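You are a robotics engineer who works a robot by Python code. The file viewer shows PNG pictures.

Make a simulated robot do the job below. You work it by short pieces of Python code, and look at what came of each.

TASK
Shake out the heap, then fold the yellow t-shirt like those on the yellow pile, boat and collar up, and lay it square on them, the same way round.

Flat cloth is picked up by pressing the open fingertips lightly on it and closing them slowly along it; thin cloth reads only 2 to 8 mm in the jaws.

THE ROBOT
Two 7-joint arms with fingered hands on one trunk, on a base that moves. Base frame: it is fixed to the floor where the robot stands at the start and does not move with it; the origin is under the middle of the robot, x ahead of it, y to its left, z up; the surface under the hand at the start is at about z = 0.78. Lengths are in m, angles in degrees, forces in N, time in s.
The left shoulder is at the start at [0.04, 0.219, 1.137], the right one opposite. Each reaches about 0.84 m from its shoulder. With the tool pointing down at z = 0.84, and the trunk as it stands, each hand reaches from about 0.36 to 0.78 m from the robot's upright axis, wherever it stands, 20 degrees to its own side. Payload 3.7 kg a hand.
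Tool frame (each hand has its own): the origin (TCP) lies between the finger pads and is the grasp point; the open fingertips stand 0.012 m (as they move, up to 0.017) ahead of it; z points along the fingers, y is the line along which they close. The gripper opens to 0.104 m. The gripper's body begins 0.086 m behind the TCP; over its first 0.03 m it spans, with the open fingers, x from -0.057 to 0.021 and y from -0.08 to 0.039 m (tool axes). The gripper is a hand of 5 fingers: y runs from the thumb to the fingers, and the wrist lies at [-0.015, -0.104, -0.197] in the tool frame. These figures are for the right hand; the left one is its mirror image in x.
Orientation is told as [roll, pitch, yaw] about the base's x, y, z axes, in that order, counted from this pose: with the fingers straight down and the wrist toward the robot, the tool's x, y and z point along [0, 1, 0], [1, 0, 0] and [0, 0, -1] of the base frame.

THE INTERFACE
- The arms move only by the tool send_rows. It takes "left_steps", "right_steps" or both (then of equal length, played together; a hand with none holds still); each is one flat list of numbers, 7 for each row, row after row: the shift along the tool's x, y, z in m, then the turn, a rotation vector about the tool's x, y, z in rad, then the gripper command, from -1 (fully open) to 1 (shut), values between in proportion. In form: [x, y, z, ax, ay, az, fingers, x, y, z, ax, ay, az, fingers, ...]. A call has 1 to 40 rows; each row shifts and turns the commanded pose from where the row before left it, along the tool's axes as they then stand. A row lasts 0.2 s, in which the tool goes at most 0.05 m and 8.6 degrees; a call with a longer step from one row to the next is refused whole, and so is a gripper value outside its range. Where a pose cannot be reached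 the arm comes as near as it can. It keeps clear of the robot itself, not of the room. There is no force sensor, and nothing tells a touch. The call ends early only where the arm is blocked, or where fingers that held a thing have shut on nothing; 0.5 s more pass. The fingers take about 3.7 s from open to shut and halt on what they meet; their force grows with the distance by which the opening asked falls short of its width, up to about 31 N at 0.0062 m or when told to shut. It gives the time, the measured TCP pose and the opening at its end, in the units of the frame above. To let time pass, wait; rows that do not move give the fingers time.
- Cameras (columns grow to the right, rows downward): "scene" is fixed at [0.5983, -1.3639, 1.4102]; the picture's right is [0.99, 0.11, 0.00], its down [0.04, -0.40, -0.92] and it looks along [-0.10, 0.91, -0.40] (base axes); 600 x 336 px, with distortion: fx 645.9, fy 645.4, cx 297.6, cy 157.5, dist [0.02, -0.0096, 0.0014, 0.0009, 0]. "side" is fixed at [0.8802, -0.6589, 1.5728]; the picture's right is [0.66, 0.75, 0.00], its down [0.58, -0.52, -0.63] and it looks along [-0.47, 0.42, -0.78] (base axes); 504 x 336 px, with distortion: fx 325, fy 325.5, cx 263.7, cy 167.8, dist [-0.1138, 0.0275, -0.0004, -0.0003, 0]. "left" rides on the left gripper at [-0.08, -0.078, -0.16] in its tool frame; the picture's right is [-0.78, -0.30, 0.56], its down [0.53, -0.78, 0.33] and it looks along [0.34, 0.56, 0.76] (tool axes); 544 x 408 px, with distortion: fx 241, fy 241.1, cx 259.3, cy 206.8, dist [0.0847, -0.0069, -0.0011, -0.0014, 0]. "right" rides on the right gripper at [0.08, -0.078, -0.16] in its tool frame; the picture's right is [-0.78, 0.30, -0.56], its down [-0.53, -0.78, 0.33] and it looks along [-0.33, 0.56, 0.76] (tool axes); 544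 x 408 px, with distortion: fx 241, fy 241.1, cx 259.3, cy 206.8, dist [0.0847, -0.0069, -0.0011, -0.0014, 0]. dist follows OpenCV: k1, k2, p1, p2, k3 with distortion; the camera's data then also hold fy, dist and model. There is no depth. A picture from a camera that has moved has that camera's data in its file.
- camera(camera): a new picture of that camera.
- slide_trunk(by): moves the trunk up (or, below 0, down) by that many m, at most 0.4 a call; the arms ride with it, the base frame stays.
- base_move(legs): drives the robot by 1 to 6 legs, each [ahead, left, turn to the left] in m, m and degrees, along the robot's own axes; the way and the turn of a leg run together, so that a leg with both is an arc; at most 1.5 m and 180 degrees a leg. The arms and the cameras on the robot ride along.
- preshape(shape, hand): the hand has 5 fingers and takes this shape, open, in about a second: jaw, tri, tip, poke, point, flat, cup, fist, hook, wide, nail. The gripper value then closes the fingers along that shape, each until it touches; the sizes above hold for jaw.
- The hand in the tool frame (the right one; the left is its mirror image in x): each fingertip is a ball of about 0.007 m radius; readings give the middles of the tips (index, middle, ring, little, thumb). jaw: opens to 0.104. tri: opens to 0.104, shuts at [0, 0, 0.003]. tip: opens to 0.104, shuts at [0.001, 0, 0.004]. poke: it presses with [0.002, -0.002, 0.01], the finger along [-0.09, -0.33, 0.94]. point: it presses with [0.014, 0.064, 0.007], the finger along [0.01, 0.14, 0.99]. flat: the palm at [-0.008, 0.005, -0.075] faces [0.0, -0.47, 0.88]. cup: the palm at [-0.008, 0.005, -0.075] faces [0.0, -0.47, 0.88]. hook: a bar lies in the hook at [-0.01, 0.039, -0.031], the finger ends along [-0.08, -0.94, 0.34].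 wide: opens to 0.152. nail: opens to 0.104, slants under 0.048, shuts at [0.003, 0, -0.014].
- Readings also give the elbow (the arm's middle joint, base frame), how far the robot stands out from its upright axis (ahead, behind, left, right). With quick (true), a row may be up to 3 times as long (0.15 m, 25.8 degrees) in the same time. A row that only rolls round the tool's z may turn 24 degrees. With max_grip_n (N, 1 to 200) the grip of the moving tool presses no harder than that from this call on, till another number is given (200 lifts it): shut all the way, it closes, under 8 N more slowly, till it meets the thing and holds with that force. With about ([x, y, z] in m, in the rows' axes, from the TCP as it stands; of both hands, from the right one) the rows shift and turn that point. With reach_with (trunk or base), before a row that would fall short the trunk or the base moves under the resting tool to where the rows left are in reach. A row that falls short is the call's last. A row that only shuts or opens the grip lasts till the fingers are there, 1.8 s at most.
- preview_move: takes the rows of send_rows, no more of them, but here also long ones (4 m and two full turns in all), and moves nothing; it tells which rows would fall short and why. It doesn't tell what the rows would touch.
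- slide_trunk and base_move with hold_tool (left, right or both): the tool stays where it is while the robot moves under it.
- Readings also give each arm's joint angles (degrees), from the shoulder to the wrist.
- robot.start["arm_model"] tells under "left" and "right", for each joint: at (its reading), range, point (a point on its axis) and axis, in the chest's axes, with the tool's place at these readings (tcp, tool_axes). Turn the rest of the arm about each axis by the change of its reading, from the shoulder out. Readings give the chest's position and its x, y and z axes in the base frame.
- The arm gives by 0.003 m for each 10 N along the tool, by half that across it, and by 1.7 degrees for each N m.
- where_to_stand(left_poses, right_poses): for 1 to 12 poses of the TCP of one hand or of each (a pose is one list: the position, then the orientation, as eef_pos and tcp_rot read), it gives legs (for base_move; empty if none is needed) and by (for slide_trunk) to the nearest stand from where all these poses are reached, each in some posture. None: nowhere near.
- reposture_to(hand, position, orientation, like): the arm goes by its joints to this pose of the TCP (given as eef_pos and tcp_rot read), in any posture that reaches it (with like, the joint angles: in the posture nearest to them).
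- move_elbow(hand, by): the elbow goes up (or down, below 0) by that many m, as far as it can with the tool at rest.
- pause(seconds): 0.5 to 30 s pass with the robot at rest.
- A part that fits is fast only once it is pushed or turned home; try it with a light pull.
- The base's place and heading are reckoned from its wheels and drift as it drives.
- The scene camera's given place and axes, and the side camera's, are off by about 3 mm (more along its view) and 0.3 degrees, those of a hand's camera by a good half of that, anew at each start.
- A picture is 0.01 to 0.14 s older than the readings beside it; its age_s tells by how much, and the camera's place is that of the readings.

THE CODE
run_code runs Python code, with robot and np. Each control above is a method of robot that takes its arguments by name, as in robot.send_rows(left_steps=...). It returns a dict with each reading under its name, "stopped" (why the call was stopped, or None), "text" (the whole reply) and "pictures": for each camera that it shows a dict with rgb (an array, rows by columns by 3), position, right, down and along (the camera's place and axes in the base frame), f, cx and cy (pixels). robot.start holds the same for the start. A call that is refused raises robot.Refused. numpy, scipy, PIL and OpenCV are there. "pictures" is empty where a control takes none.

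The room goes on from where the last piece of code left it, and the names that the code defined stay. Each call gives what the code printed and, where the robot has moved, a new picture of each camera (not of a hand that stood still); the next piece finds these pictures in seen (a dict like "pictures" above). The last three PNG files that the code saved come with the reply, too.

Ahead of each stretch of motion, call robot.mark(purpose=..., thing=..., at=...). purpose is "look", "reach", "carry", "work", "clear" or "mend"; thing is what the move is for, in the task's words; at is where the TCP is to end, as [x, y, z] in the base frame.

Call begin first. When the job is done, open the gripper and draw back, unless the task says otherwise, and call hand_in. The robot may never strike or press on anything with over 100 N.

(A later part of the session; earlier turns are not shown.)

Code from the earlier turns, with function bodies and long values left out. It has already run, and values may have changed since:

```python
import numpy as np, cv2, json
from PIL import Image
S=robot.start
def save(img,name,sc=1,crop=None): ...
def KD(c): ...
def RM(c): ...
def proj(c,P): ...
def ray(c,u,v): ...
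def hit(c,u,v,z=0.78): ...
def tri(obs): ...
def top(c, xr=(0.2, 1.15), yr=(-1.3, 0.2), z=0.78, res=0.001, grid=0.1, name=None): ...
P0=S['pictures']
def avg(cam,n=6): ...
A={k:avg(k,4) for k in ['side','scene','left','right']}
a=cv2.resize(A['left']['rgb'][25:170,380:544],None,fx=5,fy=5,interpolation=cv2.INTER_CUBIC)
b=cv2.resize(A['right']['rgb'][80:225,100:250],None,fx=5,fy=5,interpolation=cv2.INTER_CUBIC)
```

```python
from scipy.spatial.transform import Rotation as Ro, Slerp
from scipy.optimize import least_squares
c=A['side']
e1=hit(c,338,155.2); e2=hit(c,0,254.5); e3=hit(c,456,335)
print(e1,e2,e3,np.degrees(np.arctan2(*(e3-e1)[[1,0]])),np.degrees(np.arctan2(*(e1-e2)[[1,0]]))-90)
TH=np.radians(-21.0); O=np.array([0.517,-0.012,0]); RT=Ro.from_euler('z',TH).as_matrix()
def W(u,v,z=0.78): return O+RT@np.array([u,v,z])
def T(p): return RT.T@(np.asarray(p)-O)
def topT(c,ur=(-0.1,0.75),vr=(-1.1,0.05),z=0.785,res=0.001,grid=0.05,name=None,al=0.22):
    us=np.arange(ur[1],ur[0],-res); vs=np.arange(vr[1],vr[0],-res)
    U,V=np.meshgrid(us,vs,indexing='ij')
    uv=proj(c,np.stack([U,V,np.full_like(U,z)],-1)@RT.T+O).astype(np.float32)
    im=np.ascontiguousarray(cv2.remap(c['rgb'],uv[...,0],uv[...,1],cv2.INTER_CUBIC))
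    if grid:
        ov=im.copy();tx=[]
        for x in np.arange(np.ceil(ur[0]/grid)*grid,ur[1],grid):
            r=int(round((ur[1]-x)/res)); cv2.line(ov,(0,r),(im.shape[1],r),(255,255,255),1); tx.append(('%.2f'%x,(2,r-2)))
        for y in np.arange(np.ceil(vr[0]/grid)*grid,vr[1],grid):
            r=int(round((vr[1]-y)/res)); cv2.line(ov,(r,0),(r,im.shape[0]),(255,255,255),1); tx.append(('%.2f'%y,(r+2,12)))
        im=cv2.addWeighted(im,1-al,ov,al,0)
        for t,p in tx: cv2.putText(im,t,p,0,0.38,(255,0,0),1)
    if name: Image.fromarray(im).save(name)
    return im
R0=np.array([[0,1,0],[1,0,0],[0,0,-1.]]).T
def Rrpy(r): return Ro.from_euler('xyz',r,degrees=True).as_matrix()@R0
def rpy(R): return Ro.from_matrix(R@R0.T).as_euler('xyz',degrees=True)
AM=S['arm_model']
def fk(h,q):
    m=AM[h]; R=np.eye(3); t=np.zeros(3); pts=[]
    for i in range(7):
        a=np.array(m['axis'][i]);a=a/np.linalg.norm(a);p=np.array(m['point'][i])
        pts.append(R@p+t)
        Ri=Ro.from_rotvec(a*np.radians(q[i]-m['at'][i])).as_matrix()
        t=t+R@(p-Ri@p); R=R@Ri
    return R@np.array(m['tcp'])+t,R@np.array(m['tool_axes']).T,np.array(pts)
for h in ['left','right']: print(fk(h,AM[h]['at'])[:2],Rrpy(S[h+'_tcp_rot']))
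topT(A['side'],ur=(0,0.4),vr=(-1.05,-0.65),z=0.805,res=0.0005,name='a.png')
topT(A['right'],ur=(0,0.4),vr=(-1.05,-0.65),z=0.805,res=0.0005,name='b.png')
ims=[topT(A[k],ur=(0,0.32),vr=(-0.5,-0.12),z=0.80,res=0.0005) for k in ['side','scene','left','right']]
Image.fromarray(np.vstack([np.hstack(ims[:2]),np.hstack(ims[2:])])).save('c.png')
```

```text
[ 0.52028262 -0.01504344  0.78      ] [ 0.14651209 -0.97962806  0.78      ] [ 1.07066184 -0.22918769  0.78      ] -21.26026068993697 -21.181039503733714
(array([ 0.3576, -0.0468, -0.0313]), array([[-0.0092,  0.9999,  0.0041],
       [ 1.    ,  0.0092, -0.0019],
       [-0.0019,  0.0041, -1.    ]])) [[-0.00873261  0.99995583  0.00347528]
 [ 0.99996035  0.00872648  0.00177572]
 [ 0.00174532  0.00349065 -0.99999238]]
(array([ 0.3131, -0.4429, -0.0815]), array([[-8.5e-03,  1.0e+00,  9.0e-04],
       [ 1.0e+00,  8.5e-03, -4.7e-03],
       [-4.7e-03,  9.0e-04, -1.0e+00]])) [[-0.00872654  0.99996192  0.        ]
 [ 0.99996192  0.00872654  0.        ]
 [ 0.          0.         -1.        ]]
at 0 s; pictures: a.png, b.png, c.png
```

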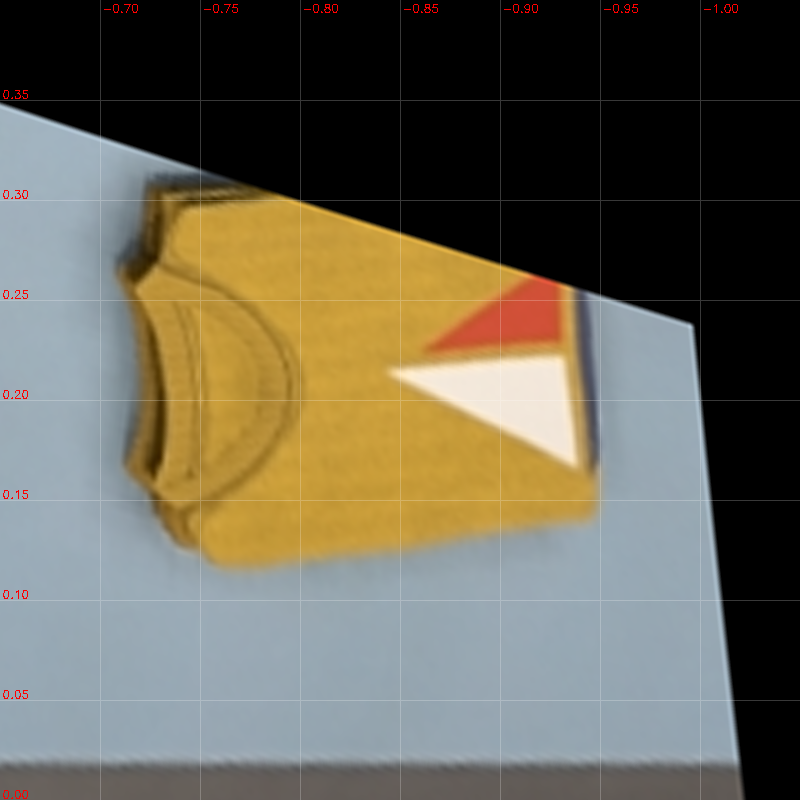

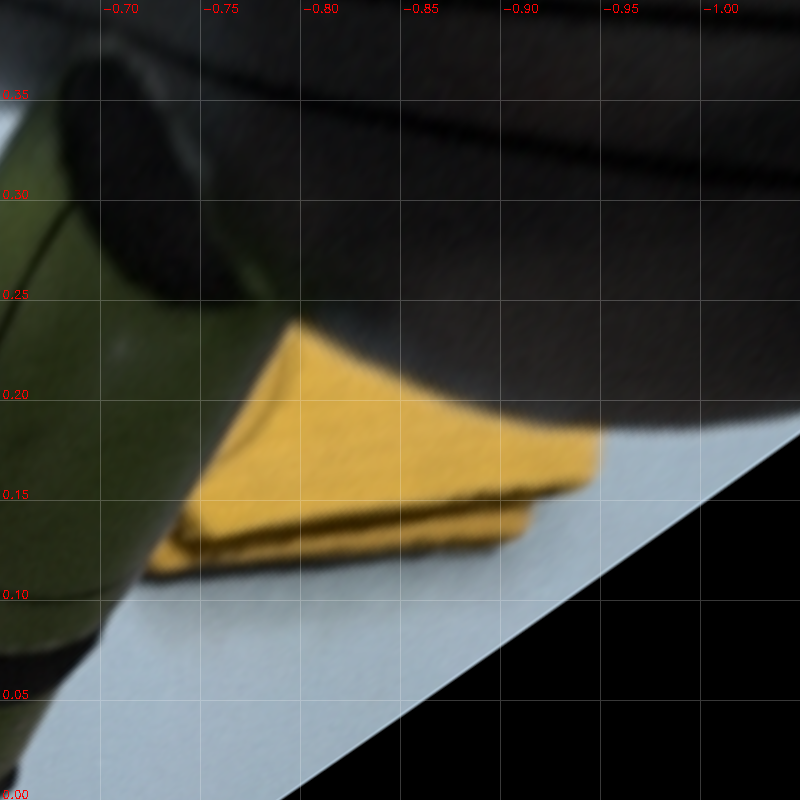

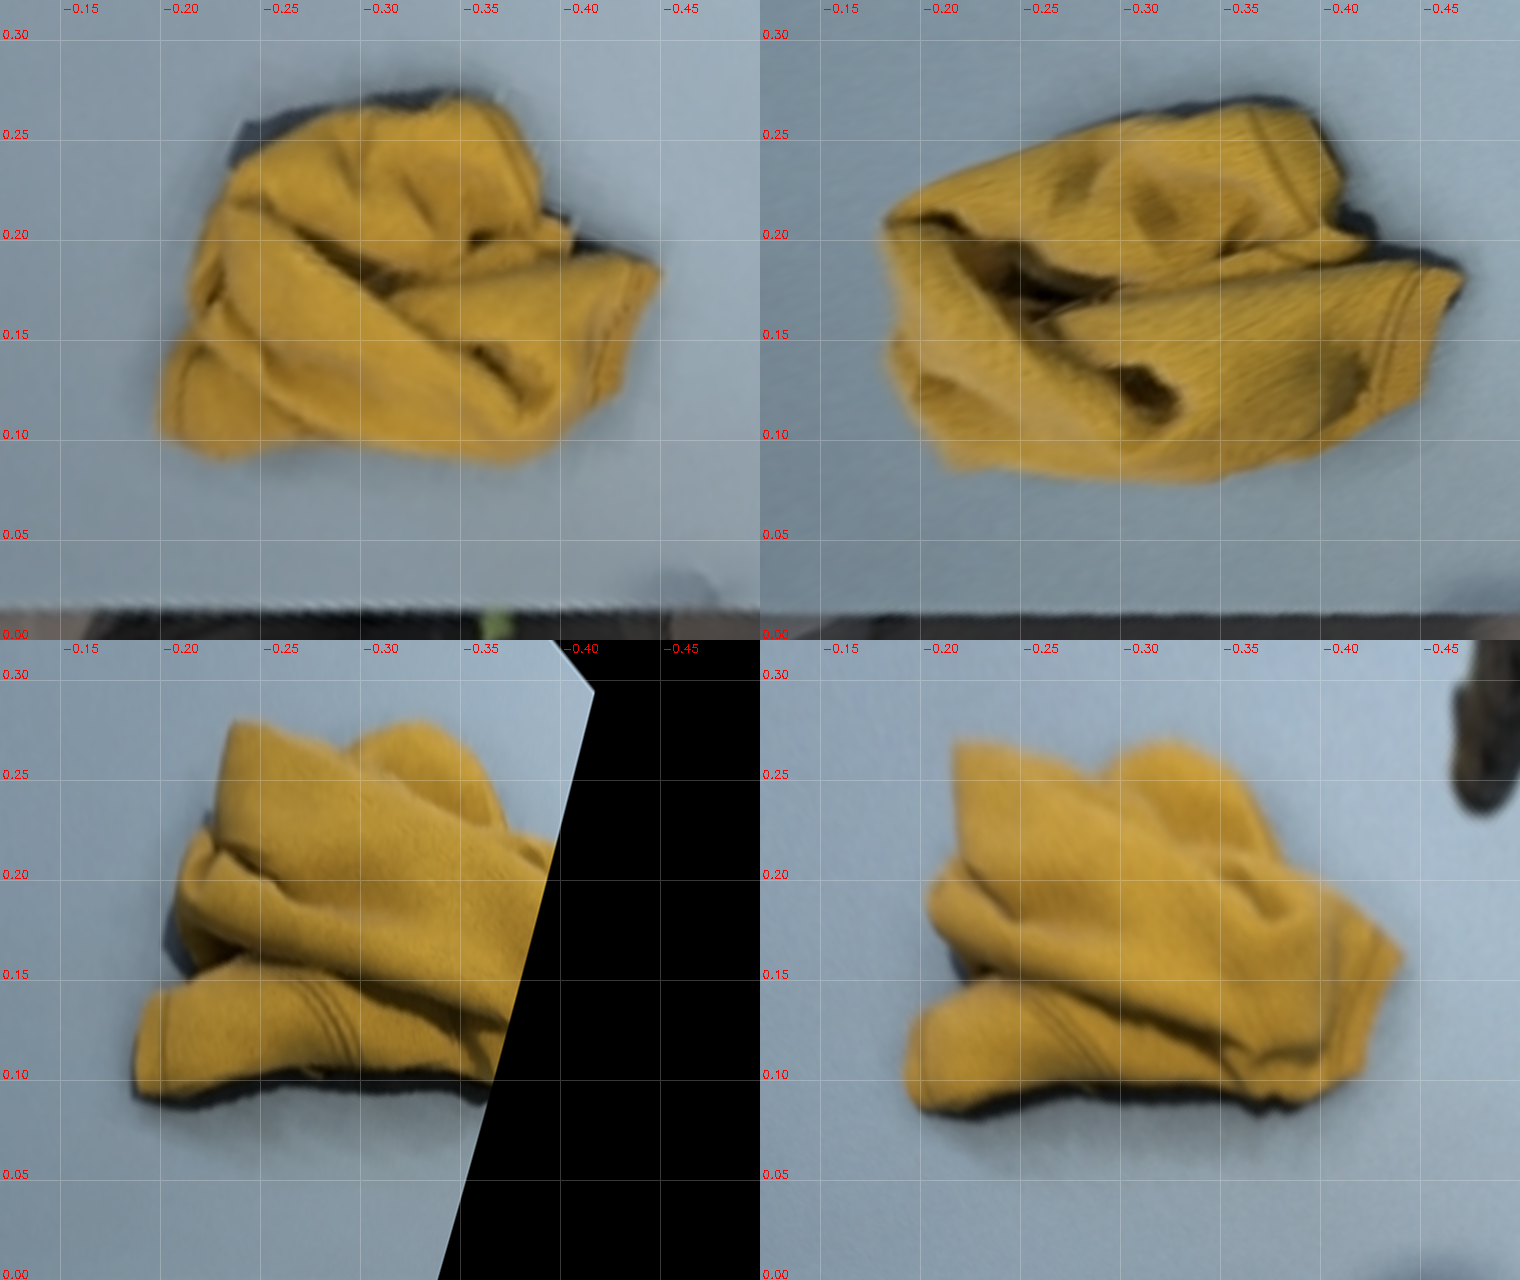

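```python
def sp(x,y): return (A['side'],210+(x+.5)/7-.5,180+(y+.5)/7-.5)
def scp(x,y): return (A['scene'],270+(x-770+.5)/6.33-.5,200+(y+.5)/6.33-.5)
def lp(x,y): return (A['left'],380+(x+.5)/5-.5,25+(y+.5)/5-.5)
def rp(x,y): return (A['right'],100+(x-820+.5)/5-.5,80+(y+.5)/5-.5)
for n,o in dict(tip=[sp(72,458),scp(1003,598),rp(1477,607)],tip2=[sp(82,308),scp(832,490),rp(1348,640)],seam2=[sp(402,318),scp(1255,205)],peak=[sp(645,352),scp(1508,123),rp(1303,88),lp(135,238)],slv=[sp(603,95),rp(886,157),lp(80,665)],hem=[sp(205,468),scp(1140,512)]).items():
    p,e=tri(o);print(n,T(p).round(3),e)
# arm IK in chest frame
def chest(u,v,hd,z=1.137): return W(u,v,z),Ro.from_euler('z',TH+np.radians(hd)).as_matrix()
def RTt(yaw=0,pitch=0,roll=0):
    # yaw in the table frame; pitch>0: fingers lean along the hand's forward; roll>0: fingers lean to the left
    return RT@Ro.from_euler('ZYX',[yaw,-pitch,roll],degrees=True).as_matrix()@R0
QN={'right':np.array([20,50,30,90,60,-40,0.]),'left':np.array([20,50,-30,90,-60,40,0.])}
def ik(h,p,R,ch,q0=None,w=2e-5):
    pc=ch[1].T@(p-ch[0]);Rc=ch[1].T@R
    rg=np.array(AM[h]['range']);q0=QN[h] if q0 is None else q0
    def f(q):
        a,b,_=fk(h,q)
        return np.r_[a-pc,0.2*Ro.from_matrix(b@Rc.T).as_rotvec(),w*(q-q0)]
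    s=least_squares(f,np.clip(q0,rg[:,0]+4,rg[:,1]-4),bounds=(rg[:,0]+3,rg[:,1]-3),x_scale=50)
    return s.x,np.linalg.norm(s.fun[:6]),fk(h,s.x)[2]@ch[1].T+ch[0]
ch=chest(-0.33,-0.45,15)
for h,u,v,z,yaw,pi in [('left',.1,-.26,.8,-20,0),('right',.17,-.38,.8,30,0),('left',.12,-.1,1.2,20,45),('right',.38,-.1,1.2,60,45),('left',.12,-.56,.8,10,0),('right',.38,-.56,.8,70,0),('left',.40,-.17,.8,0,0),('right',.45,-.5,.8,0,0),('left',.1,-.17,.8,0,0),('right',.03,-.5,.8,0,0)]:
    q,e,pts=ik(h,W(u,v,z),RTt(yaw,pi),ch);print(h,u,v,z,q.round(),round(e,4),'elbow',T(pts[3]).round(2),'wrist',T(pts[5]).round(2))
```

```text
tip [ 0.173 -0.446  0.782] [0.003, 0.003, 0.0044]
tip2 [ 0.113 -0.425  0.783] [0.0031, 0.004, 0.005]
seam2 [ 0.187 -0.322  0.835] [0.0024, 0.0024]
peak [ 0.233 -0.239  0.836] [0.0054, 0.005, 0.0038, 0.0082]
slv [ 0.097 -0.191  0.788] [0.0038, 0.0027, 0.0044]
hem [ 0.193 -0.404  0.785] [0.0043, 0.0043]
left 0.1 -0.26 0.8 [ 33.  28. -45. 110.  34. -76.  17.] 0.0 elbow [-0.22 -0.05  0.91] wrist [ 0.01 -0.21  1.  ]
right 0.17 -0.38 0.8 [ 26.   9. -30. 104.  10. -86.  19.] 0.0 elbow [-0.08 -0.65  0.86] wrist [ 0.09 -0.45  1.  ]
left 0.12 -0.1 1.2 [  56.   10.   -7.  129.    1. -102.   11.] 0.0 elbow [-0.1  -0.11  0.98] wrist [-0.09 -0.16  1.27]
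right 0.38 -0.1 1.2 [ 97. -20.   2.   8.  50. -29. -48.] 0.028 elbow [ 0.02 -0.47  1.2 ] wrist [ 0.26 -0.3   1.25]
left 0.12 -0.56 0.8 [ 56. -20. -84.  73.  18. -91.  82.] 0.0003 elbow [-0.08 -0.29  0.98] wrist [ 0.01 -0.56  1.  ]
right 0.38 -0.56 0.8 [ 69.  16.  -1.  13.  43. -73. -78.] 0.0003 elbow [ 0.07 -0.66  1.05] wrist [ 0.36 -0.66  1.  ]
left 0.4 -0.17 0.8 [ 72.  -9.   8.   8.  -5. -36.  -9.] 0.0407 elbow [-0.04 -0.19  1.06] wrist [ 0.24 -0.16  0.99]
right 0.45 -0.5 0.8 [ 73.   3. -19.   8.   7. -45.  20.] 0.0014 elbow [ 0.07 -0.58  1.06] wrist [ 0.34 -0.52  1.  ]
left 0.1 -0.17 0.8 [ 26.  31. -33. 111.  27. -80.  25.] 0.0 elbow [-0.26 -0.04  0.9 ] wrist [-0.   -0.15  1.  ]
right 0.03 -0.5 0.8 [  -5.    8.  -27.  139.  -20. -102.   35.] 0.0 elbow [-0.24 -0.69  0.82] wrist [-0.07 -0.52  1.  ]
at 0 s; pictures: none, as the robot has not moved
```

```python
ST=S
def upd(r,show=True):
    global ST
    ST=r
    if show: rep()
    return r
def pose(h): return np.array(ST[h+'_eef_pos'],float),Rrpy(ST[h+'_tcp_rot'])
def ypr(R):
    a=Ro.from_matrix(RT.T@R@R0.T).as_euler('ZYX',degrees=True); return np.array([a[0],-a[1],a[2]])
def rep():
    print('t',ST['t'],'stopped',ST['stopped'],'base',T([*ST['robot x, y, heading'][:2],0])[:2].round(3),round(ST['robot x, y, heading'][2]+21,1),'chest z',ST['chest position'][2])
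    for h in ['left','right']:
        p,R=pose(h);print(' ',h,T(p).round(4),ypr(R).round(1),'w',ST[h+'_gripper_width'],'q',ST[h+'_joint angles'],'elb',T(ST[h+'_elbow']).round(2))
g=W(-0.33,-0.42)
robot.mark(purpose='reach',thing='the heap (yellow t-shirt)',at=W(0.12,-0.3,0.82).tolist())
r=upd(robot.base_move(legs=[[float(g[0])+0.011,float(g[1])+0.004,-6]]))
print(r['text'])
```

```text
t 2.3 stopped None base [-0.34  -0.413] 15.2 chest z 1.1368
  left [ 0.0183 -0.3658  1.1048] [15.6  0.2  0. ] w 0.1037 q [131.1, 10.2, -93.1, 113.3, -87.3, 86.6, -76.7] elb [-0.14 -0.09  1.34]
  right [ 0.0783 -0.76    1.0539] [15.6 -0.  -0.2] w 0.1037 q [-29.0, 70.0, 69.9, 125.5, 85.2, -96.7, 16.1] elb [-0.2  -0.92  1.05]
t: 2.3
left_eef_pos: [0.403, -0.3601, 1.1048]
left_tcp_rot: [0.0, -0.2, -5.4]
left_gripper_width: 0.1037
left_shape: jaw
left_fingertips: [[-0.0055, 0.0583, 0.0036], [0.0106, 0.059, 0.0039], [0.0285, 0.06, 0.0], [0.0428, 0.058, -0.0188], [-0.0001, -0.0583, 0.0017]]
left_joint angles: [131.1, 10.2, -93.1, 113.3, -87.3, 86.6, -76.7]
left_elbow: [0.3549, -0.0499, 1.3442]
right_eef_pos: [0.3177, -0.7496, 1.0539]
right_tcp_rot: [-0.2, 0.0, -5.4]
right_gripper_width: 0.1037
right_shape: jaw
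right_fingertips: [[0.0059, 0.0576, 0.0031], [-0.0103, 0.0593, 0.0032], [-0.0282, 0.0589, -0.0005], [-0.0432, 0.0569, -0.0193], [0.0004, -0.0586, 0.0016]]
right_joint angles: [-29.0, 70.0, 69.9, 125.5, 85.2, -96.7, 16.1]
right_elbow: [-0.0001, -0.796, 1.0549]
trunk travel left (down, up): [-0.375, 0.097]
robot x, y, heading: [0.0512, -0.2756, -5.8]
stands out: [0.43, 0.36, 0.31, 0.59]
chest position: [0.0516, -0.2758, 1.1368]
chest axes: [[0.9947, -0.1029, -0.0002], [0.1029, 0.9947, 0.0005], [0.0002, -0.0005, 1.0]]
at 2 s; pictures: scene, right, left, side
```

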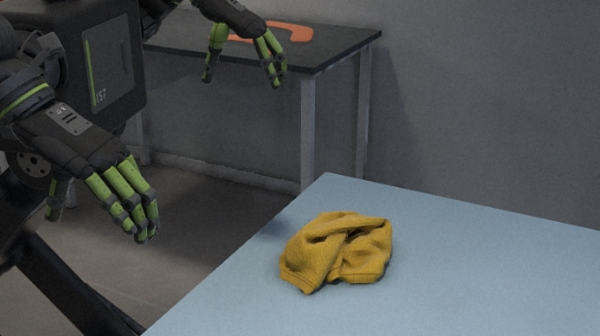

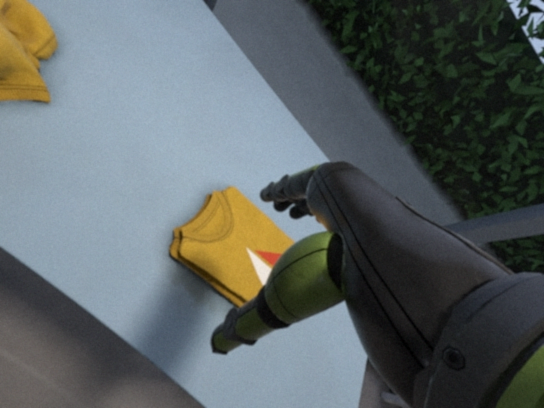

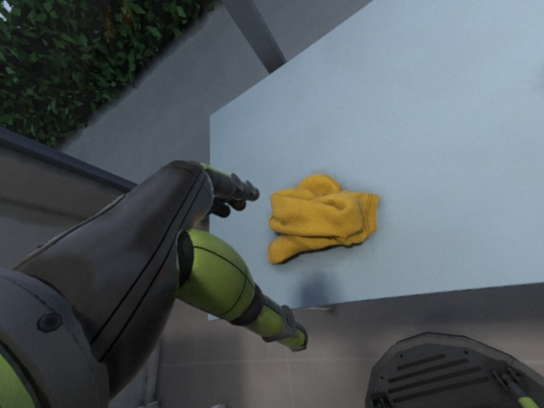

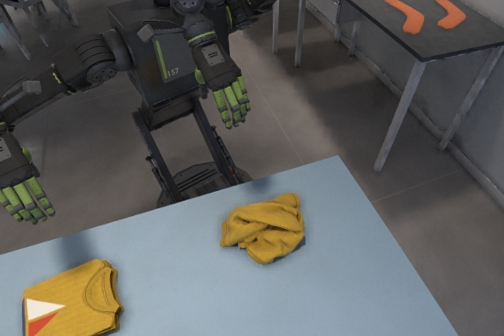

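```python
B={k:avg(k,3) for k in ['side','scene','left','right']}
def tips(h):
    p,R=pose(h); return np.array(ST[h+'_fingertips'])@R.T+p
def ovl(c,sc=3,crop=None,pts=None):
    if crop is None: crop=(0,0,c['rgb'].shape[1],c['rgb'].shape[0])
    im=np.ascontiguousarray(cv2.resize(c['rgb'][crop[1]:crop[3],crop[0]:crop[2]],None,fx=sc,fy=sc,interpolation=cv2.INTER_CUBIC))
    Ps=np.vstack([tips('left'),tips('right')]) if pts is None else np.array(pts)
    for q in proj(c,Ps):
        cv2.circle(im,(int((q[0]-crop[0]+.5)*sc),int((q[1]-crop[1]+.5)*sc)),3,(255,0,255),-1)
    return im
def sv(n,im): Image.fromarray(im).save(n)
def hs(*ims):
    H=max(i.shape[0] for i in ims); return np.hstack([np.pad(i,((0,H-i.shape[0]),(0,0),(0,0))) for i in ims])
def vs(*ims):
    H=max(i.shape[1] for i in ims); return np.vstack([np.pad(i,((0,0),(0,H-i.shape[1]),(0,0))) for i in ims])
sv('a.png',hs(ovl(B['scene'],3,(0,0,320,260)),ovl(B['side'],3,(0,0,280,260))))
sv('b.png',hs(topT(B['right'],ur=(0,0.4),vr=(-1.05,-0.65),z=0.81,res=0.0005),ovl(B['right'],5,(155,165,315,325))))
def gcmd(w): return float(np.clip(1-2*w/0.104,-1,1))
GC={'left':-1.0,'right':-1.0}
CMD={}
def mkrows(h,path,start=None):
    p,R=start if start is not None else pose(h); out=[]
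    for (p2,R2,g) in path:
        out+=list(R.T@(p2-p))+list(Ro.from_matrix(R.T@R2).as_rotvec())+[g]; p,R=p2,R2
    return [float(x) for x in out]
def seg(a,b,n,g=None,ease=False):
    # a,b: (p,R,g)
    sl=Slerp([0,1],Ro.from_matrix([a[1],b[1]])); out=[]
    for i in range(1,n+1):
        s=i/n
        if ease: s=0.5*s+0.5*(0.5-0.5*np.cos(np.pi*s))
        out.append((a[0]+(b[0]-a[0])*s,sl(s).as_matrix(),a[2]+(b[2]-a[2])*s))
    return out
def cur(h): return (*pose(h),GC[h])
def K(u,v,z,yaw=0,pitch=0,roll=0,g=1.0): return (W(u,v,z),RTt(yaw,pitch,roll),g)
def nneed(a,b,st=0.04,an=7.0): return max(1,int(np.ceil(max(np.linalg.norm(b[0]-a[0])/st,np.degrees(Ro.from_matrix(a[1].T@b[1]).magnitude())/an))))
def plan(L=None,R=None,st=0.04,an=7.0,ns=None):
    # lists of key poses of equal length
    D={h:k for h,k in (('left',L),('right',R)) if k is not None}
    c={h:cur(h) for h in D}; out={h:[] for h in D}
    for i in range(len(list(D.values())[0])):
        n=max(nneed(c[h],D[h][i],st,an) for h in D)
        if ns is not None and ns[i]: n=ns[i]
        for h in D: out[h]+=seg(c[h],D[h][i],n); c[h]=D[h][i]
    return out
def prev(P,**kw):
    r=robot.preview_move(**{h+'_steps':mkrows(h,P[h]) for h in P},**kw); print(r['text']); return r
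def go(P,show=True,**kw):
    n=len(list(P.values())[0]); assert n<=40,n
    r=robot.send_rows(**{h+'_steps':mkrows(h,P[h]) for h in P},**kw)
    for h in P: GC[h]=P[h][-1][2]; CMD[h]=P[h][-1]
    return upd(r,show)
g=gcmd(0.06)
P=plan([K(0.10,-0.25,0.90,-15,0,-15,g)],[K(0.165,-0.40,0.92,20,0,20,g)])
r=prev(P);print(r.keys())
```

```text
every row is in reach
left fingertips at the last pose, as now bent (base frame): [[0.564, -0.322, 0.899], [0.574, -0.309, 0.894], [0.585, -0.296, 0.893], [0.594, -0.278, 0.908], [0.472, -0.248, 0.899]]
right fingertips at the last pose, as now bent (base frame): [[0.585, -0.44, 0.92], [0.586, -0.455, 0.913], [0.586, -0.473, 0.911], [0.584, -0.493, 0.924], [0.468, -0.444, 0.919]]
dict_keys(['stopped', 'text', 'every row is in reach', 'left fingertips at the last pose, as now bent (base frame)', 'right fingertips at the last pose, as now bent (base frame)', 'pictures'])
at 2 s; pictures: scene, side, a.png, b.png
```

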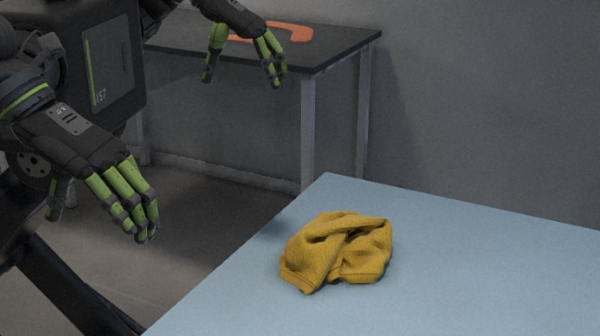

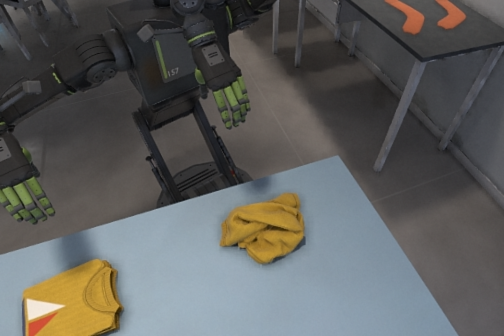

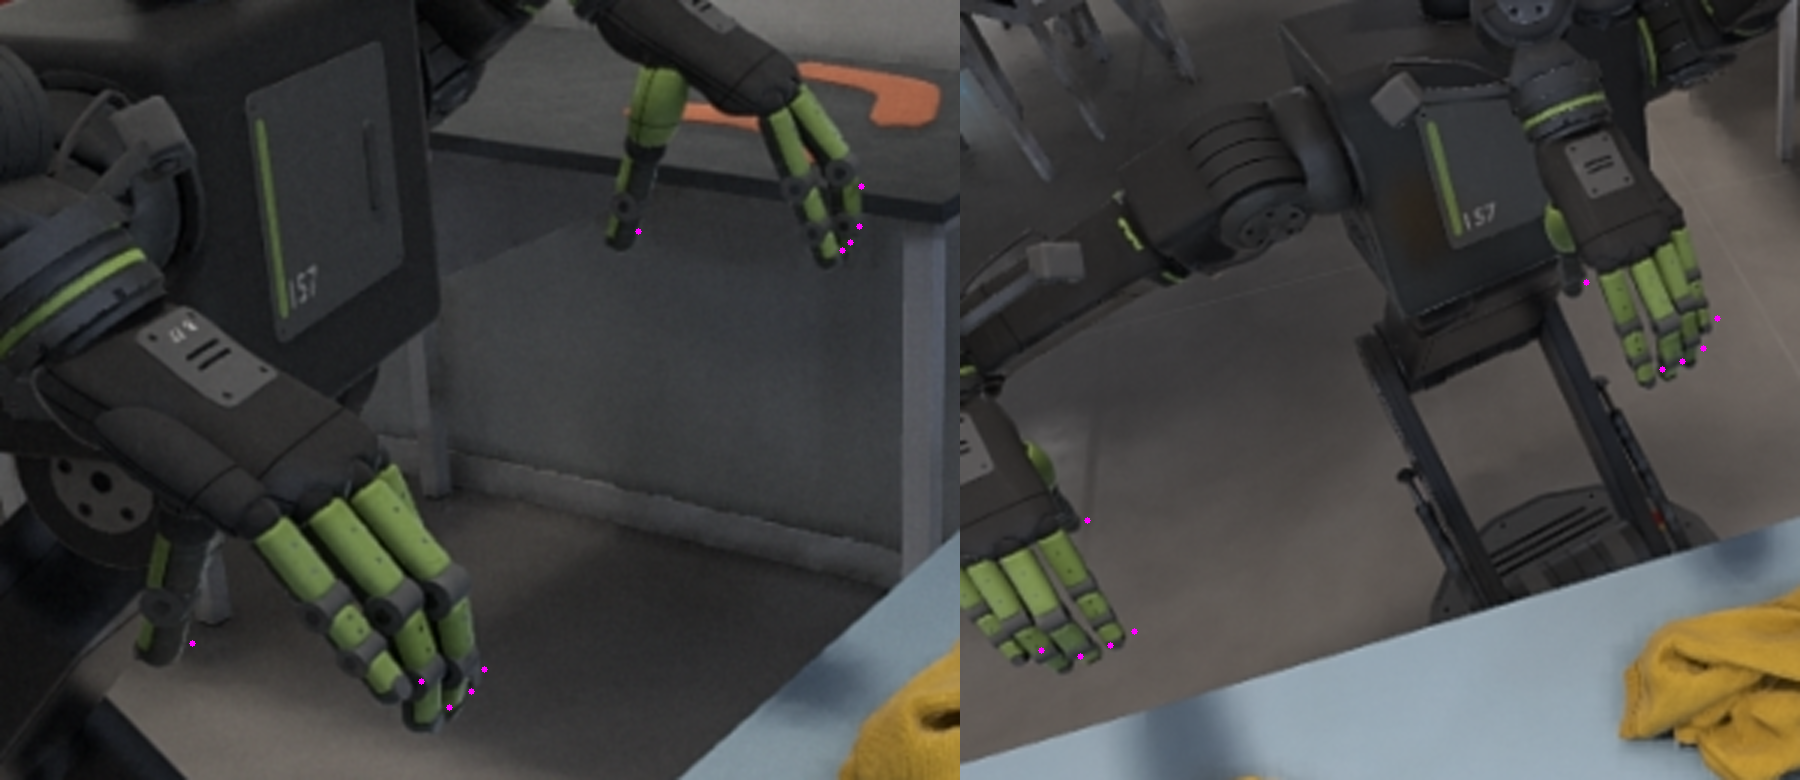

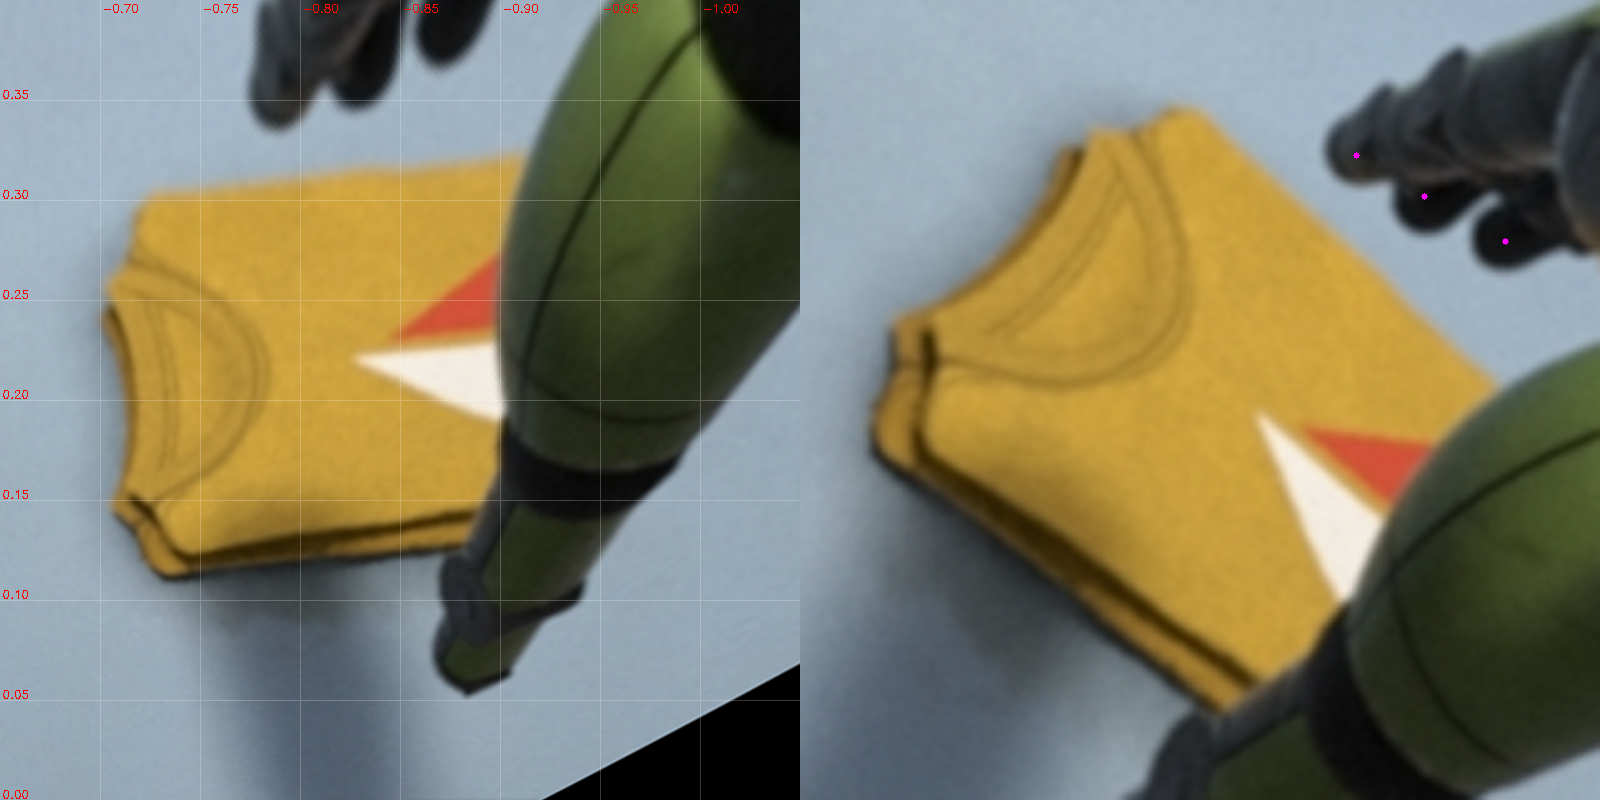

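```python
g=gcmd(0.06)
P=plan([K(0.105,-0.255,0.89,-22,0,0,g)],[K(0.175,-0.40,0.90,20,0,6,g)],st=0.035)
robot.mark(purpose='reach',thing='shoulders of the yellow t-shirt',at=W(0.175,-0.39,0.82).tolist())
r=go(P)
print(ST['left_fingertips'],ST['right_fingertips'])
C={k:avg(k,3) for k in ['side','scene','left','right']}
sv('a.png',hs(ovl(C['scene'],4,(200,60,440,310)),ovl(C['side'],4,(170,80,350,280))))
sv('b.png',ovl(C['left'],2.5));sv('c.png',ovl(C['right'],2.5))
```

```text
t 5.8 stopped None base [-0.34  -0.413] 15.2 chest z 1.1375
  left [ 0.1058 -0.2559  0.8909] [-21.9  -0.2   0.3] w 0.0611 q [102.7, 32.1, -114.7, 112.2, -119.9, 45.0, -121.1] elb [-0.14  0.03  1.19]
  right [ 0.1758 -0.4011  0.9004] [20.2 -0.   6.1] w 0.0598 q [-62.9, 144.3, 47.2, 114.6, 55.7, -43.9, 94.1] elb [ 0.04 -0.72  1.25]
[[-0.0062, 0.0366, 0.0039], [0.0116, 0.036, 0.0038], [0.0268, 0.0374, -0.0005], [0.0428, 0.0397, -0.0128], [0.0001, -0.0379, 0.0026]] [[0.0058, 0.0371, 0.0039], [-0.0111, 0.0377, 0.0034], [-0.0266, 0.0384, 0.0006], [-0.0427, 0.0408, -0.0127], [0.0001, -0.0378, 0.0031]]
at 6 s; pictures: scene, right, left, side, a.png, b.png, c.png
```

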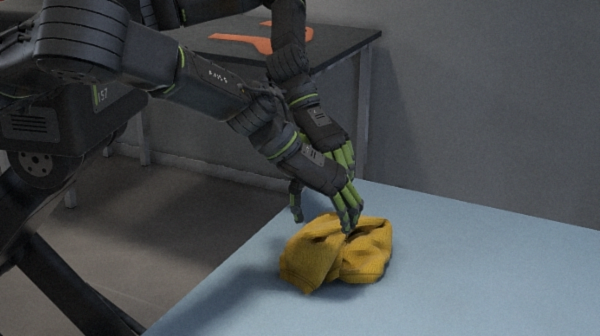

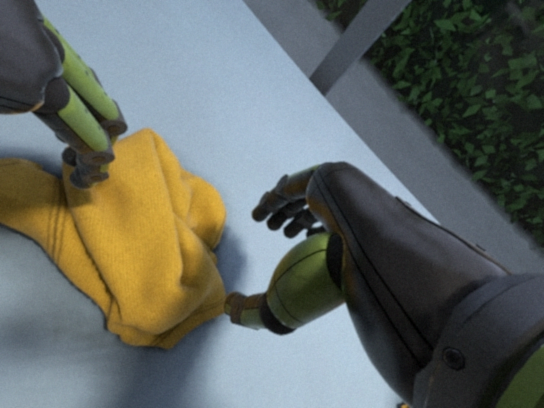

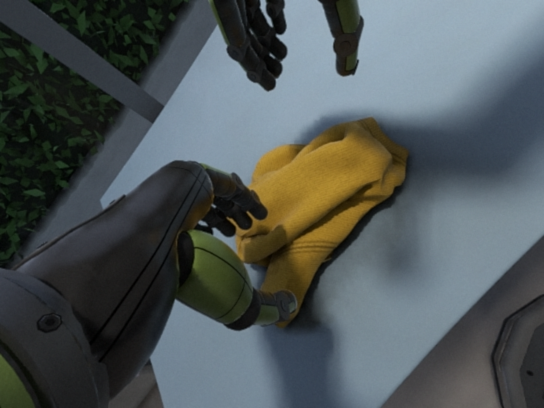

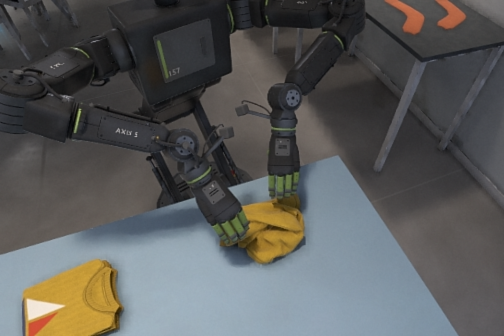

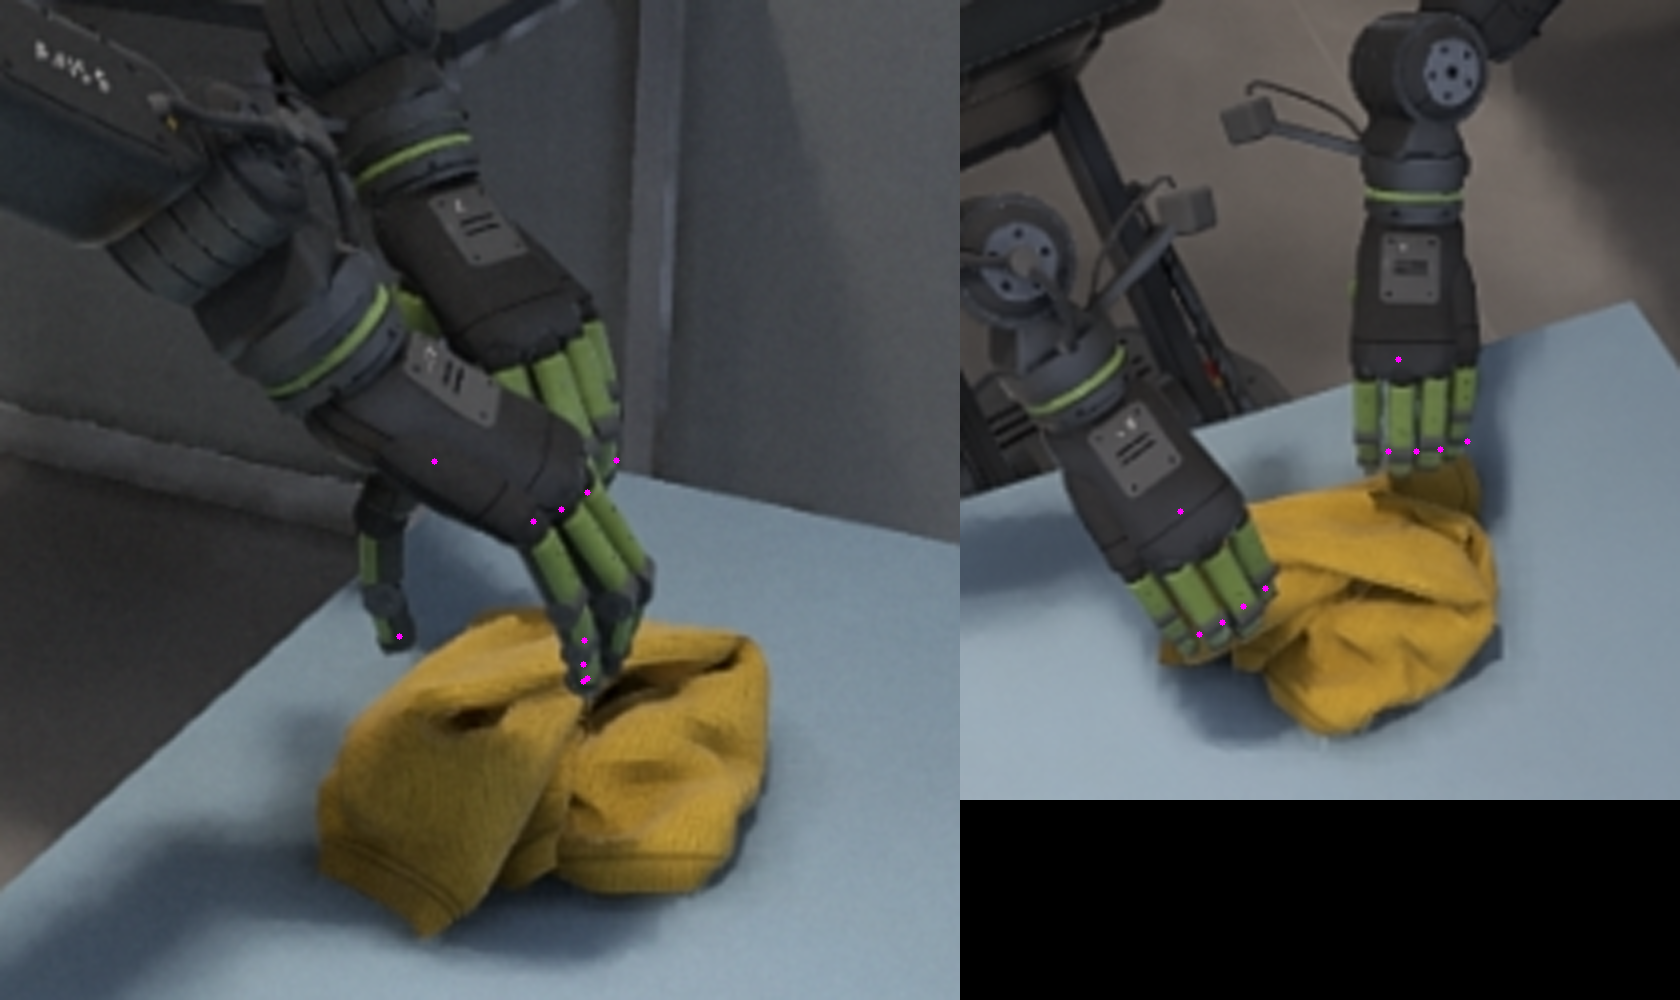

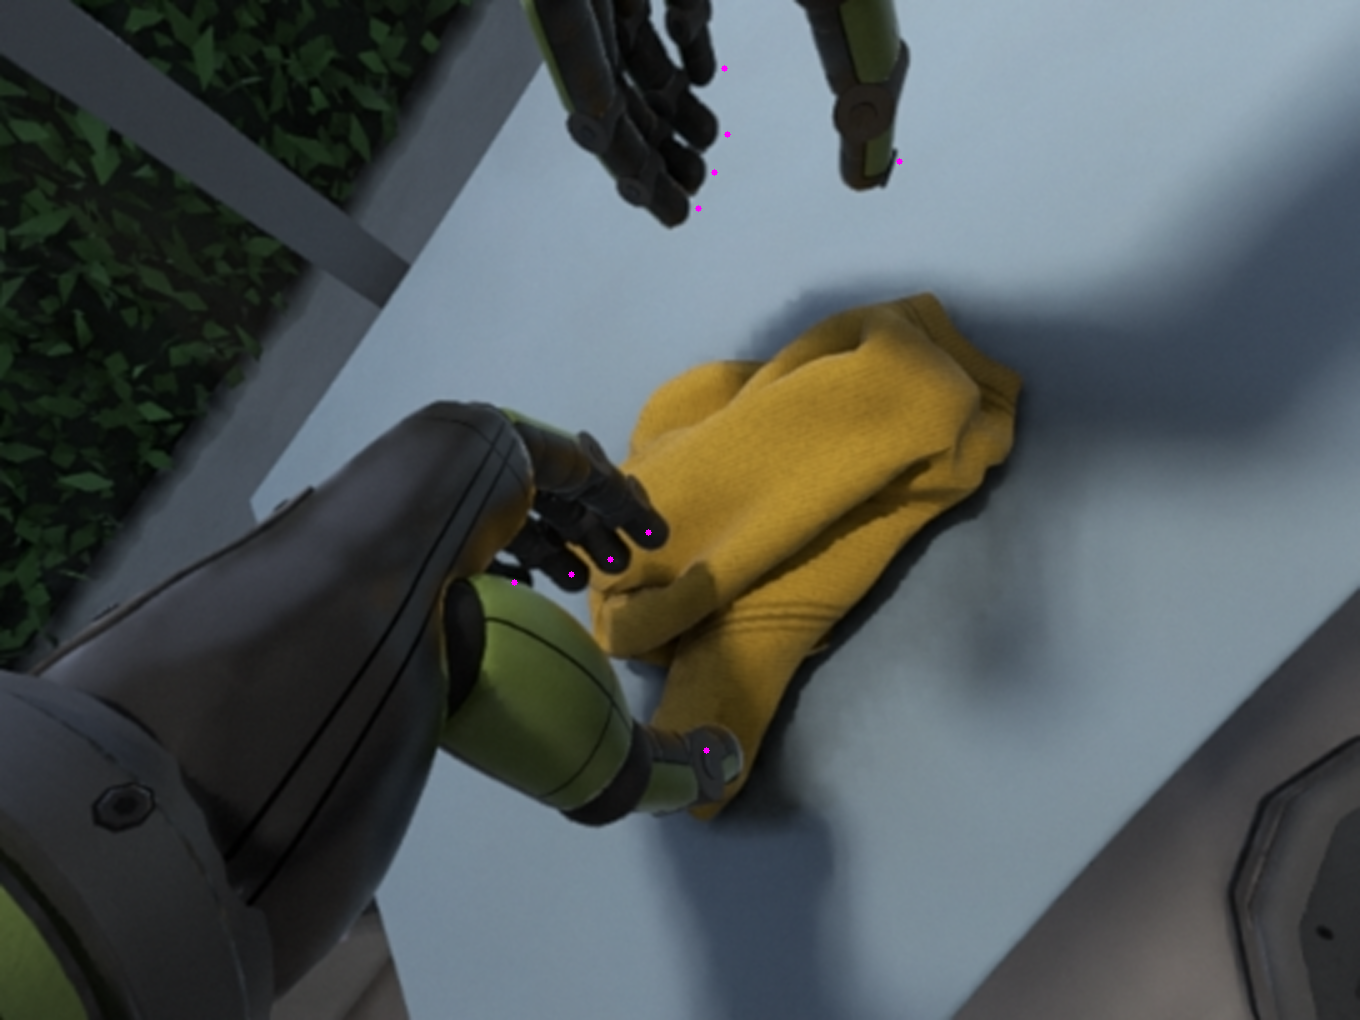

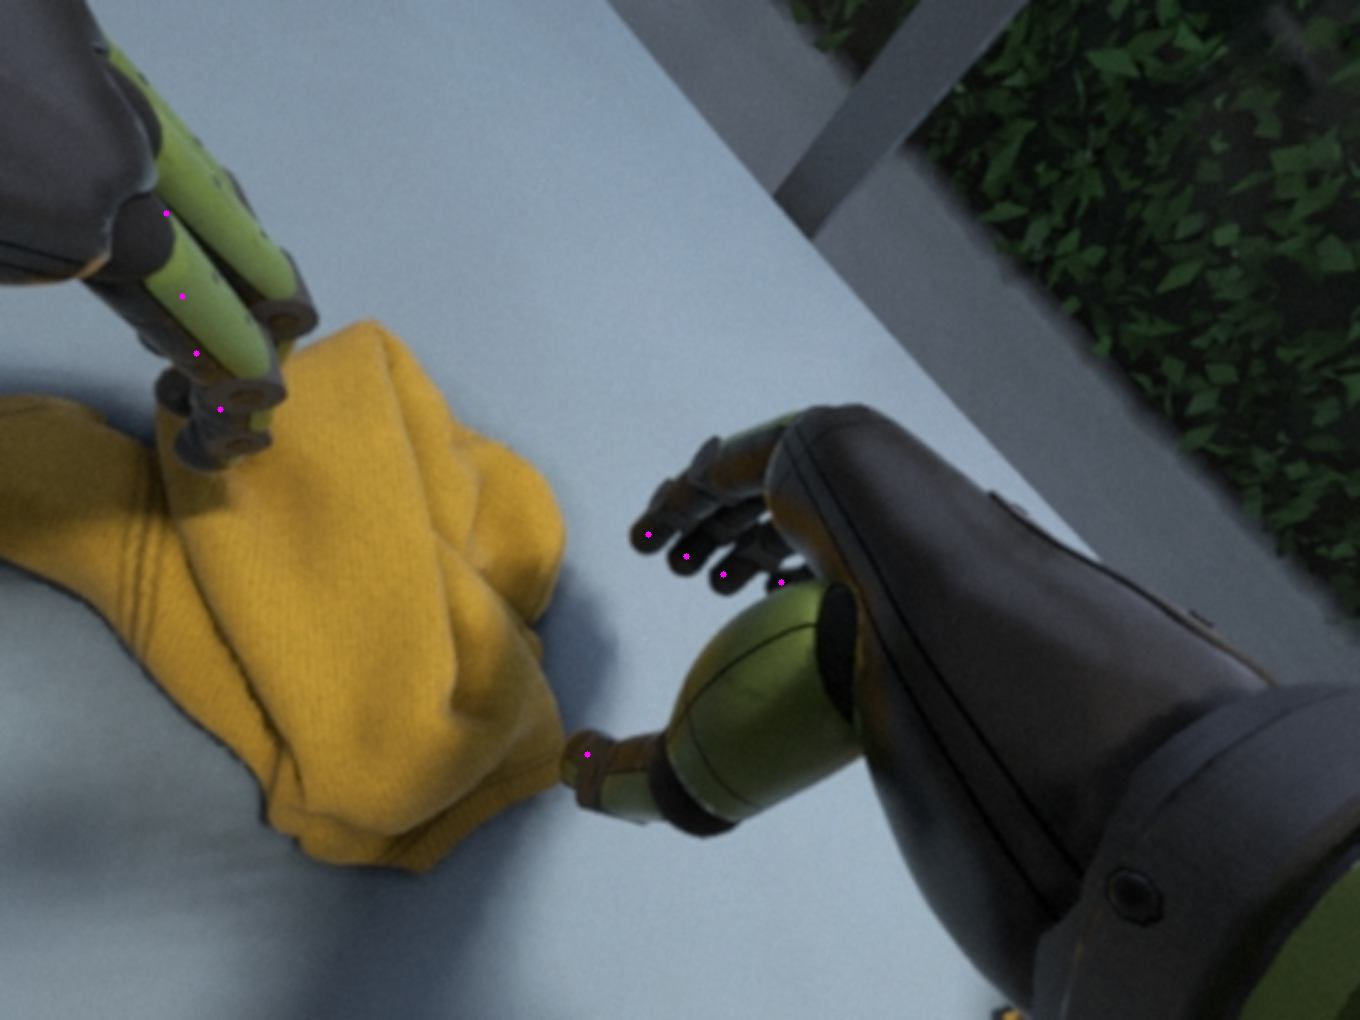

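```python
def px(x,y,sc=2.5,o=(0,0)): return (o[0]+(x+.5)/sc-.5,o[1]+(y+.5)/sc-.5)
def H(c,x,y,z,sc=2.5,o=(0,0)): return T(hit(c,*px(x,y,sc,o),z)).round(4)
print('fixed: tip1',H(A['side'],72,458,.783,7,(210,180)),H(A['scene'],1003-770,598,.783,6.33,(270,200)))
print('fixed: tip2',H(A['side'],82,308,.783,7,(210,180)),H(A['scene'],832-770,490,.783,6.33,(270,200)))
print('fixed: slv',H(A['side'],603,95,.788,7,(210,180)))
print('fixed only tri',[T(tri(o)[0]).round(4) for o in ([sp(72,458),scp(1003,598)],[sp(82,308),scp(832,490)],[sp(645,352),scp(1508,123)])])
print('left',H(C['left'],932,293,.783),H(C['left'],1022,380,.783),H(C['left'],707,820,.788),'seam',H(C['left'],838,610,.80),H(C['left'],700,622,.81))
print('right',H(C['right'],563,778,.783),H(C['right'],425,870,.783),'seam',H(C['right'],135,655,.80),H(C['right'],155,460,.81))
print('seam tri',T(tri([(C['left'],*px(838,612)),(C['right'],*px(135,655))])[0]))
# whole way preview
L=[K(0.105,-0.255,0.795,-22),K(0.11,-0.2,1.0,-20,15),K(0.15,-0.16,1.24,0,45),K(0.12,-0.17,1.22,20,45),K(0.12,-0.58,0.81,0,0)]
R=[K(0.175,-0.37,0.81,20),K(0.19,-0.40,1.0,20,15),K(0.22,-0.42,1.24,25,45),K(0.36,-0.25,1.22,60,45),K(0.37,-0.58,0.81,50,10)]
r=prev(plan(L,R,st=0.1,an=20))
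QN={h:np.array([50,35,-60,100,50,-60,30.]) for h in ['left','right']}
ch=chest(-0.34,-0.413,15.2)
for h,KK in (('left',L),('right',R)):
  for k in KK:
    q,e,pts=ik(h,k[0],k[1],ch);print(h,q.round(),round(e,4),'elbow',T(pts[3]).round(2),'wrist',T(pts[5]).round(2))
```

```text
fixed: tip1 [ 0.1756 -0.4491  0.783 ] [ 0.1717 -0.4496  0.783 ]
fixed: tip2 [ 0.1148 -0.4275  0.783 ] [ 0.1093 -0.4273  0.783 ]
fixed: slv [ 0.0968 -0.1954  0.788 ]
fixed only tri [array([ 0.1732, -0.4492,  0.782 ]), array([ 0.1117, -0.4277,  0.7823]), array([ 0.2321, -0.2437,  0.8346])]
left [ 0.1739 -0.4378  0.783 ] [ 0.1126 -0.4146  0.783 ] [ 0.0925 -0.1847  0.788 ] seam [ 0.1018 -0.2925  0.8   ] [ 0.1434 -0.2489  0.81  ]
right [ 0.164 -0.442  0.783] [ 0.1047 -0.4214  0.783 ] seam [ 0.0895 -0.2963  0.8   ] [ 0.1326 -0.2434  0.81  ]
seam tri [ 0.09162882 -0.29659335  0.81694109]
left hand would fall short: row 16 (row 16: the arm would meet the robot's body; short by 0.038 m and 3.0 degrees; no clear posture reaches the last pose from here; it does with the base -0.071 m ahead and -0.071 to the left; it does with the tool turned by [-14.0, -6.0, 0.0] degrees about the base axes; with reach_with the robot looks for a place from which the rows are in reach)
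right hand would fall short: row 1, 2, 3, 10, 11, 13, 14, 15, 16 (row 1: joint 1, 2 at its end (1 is at the shoulder); short by 0.073 m and 5.0 degrees; another posture of the arm reaches the last pose; with reach_with the robot looks for a place from which the rows are in reach)
left fingertips at the last pose, as now bent (base frame): [[0.452, -0.615, 0.807], [0.458, -0.599, 0.807], [0.465, -0.585, 0.811], [0.473, -0.571, 0.824], [0.384, -0.583, 0.808]]
right fingertips at the last pose, as now bent (base frame): [[0.683, -0.663, 0.813], [0.691, -0.677, 0.813], [0.699, -0.691, 0.817], [0.707, -0.705, 0.829], [0.621, -0.704, 0.801]]
left [ 50.  31. -67. 106.  39. -66.  31.] 0.0 elbow [-0.19  0.01  0.96] wrist [ 0.01 -0.2   0.99]
left [ 63.  43. -52. 121.  54. -71.  32.] 0.0 elbow [-0.2   0.07  1.04] wrist [-0.03 -0.13  1.16]
left [ 81.  37. -41. 119.  36. -81.  46.] 0.0 elbow [-0.16  0.05  1.11] wrist [-0.06 -0.14  1.31]
left [  84.   26.  -50.  126.   16. -109.   57.] 0.0 elbow [-0.11  0.01  1.12] wrist [-0.09 -0.23  1.29]
left [ 63. -20. -90.  73.  26. -78.  80.] 0.0274 elbow [-0.08 -0.24  1.  ] wrist [ 0.01 -0.53  1.  ]
right [ 48.  31. -61. 106.  26. -81.  56.] 0.0 elbow [ 0.   -0.7   0.96] wrist [ 0.08 -0.42  1.01]
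right [ 63.  38. -52. 122.  34. -92.  56.] 0.0 elbow [ 0.03 -0.73  1.03] wrist [ 0.05 -0.47  1.16]
right [ 80.  42. -39. 121.  36. -82.  47.] 0.0 elbow [ 0.04 -0.74  1.11] wrist [ 0.03 -0.52  1.31]
right [ 85.  14. -38.  55.  77. -47. -21.] 0.0 elbow [ 0.07 -0.59  1.12] wrist [ 0.27 -0.44  1.29]
right [ 51.  40. -35.  52.  83. -55. -47.] 0.0 elbow [ 0.   -0.74  0.99] wrist [ 0.29 -0.69  0.99]
at 6 s; pictures: scene, side
```

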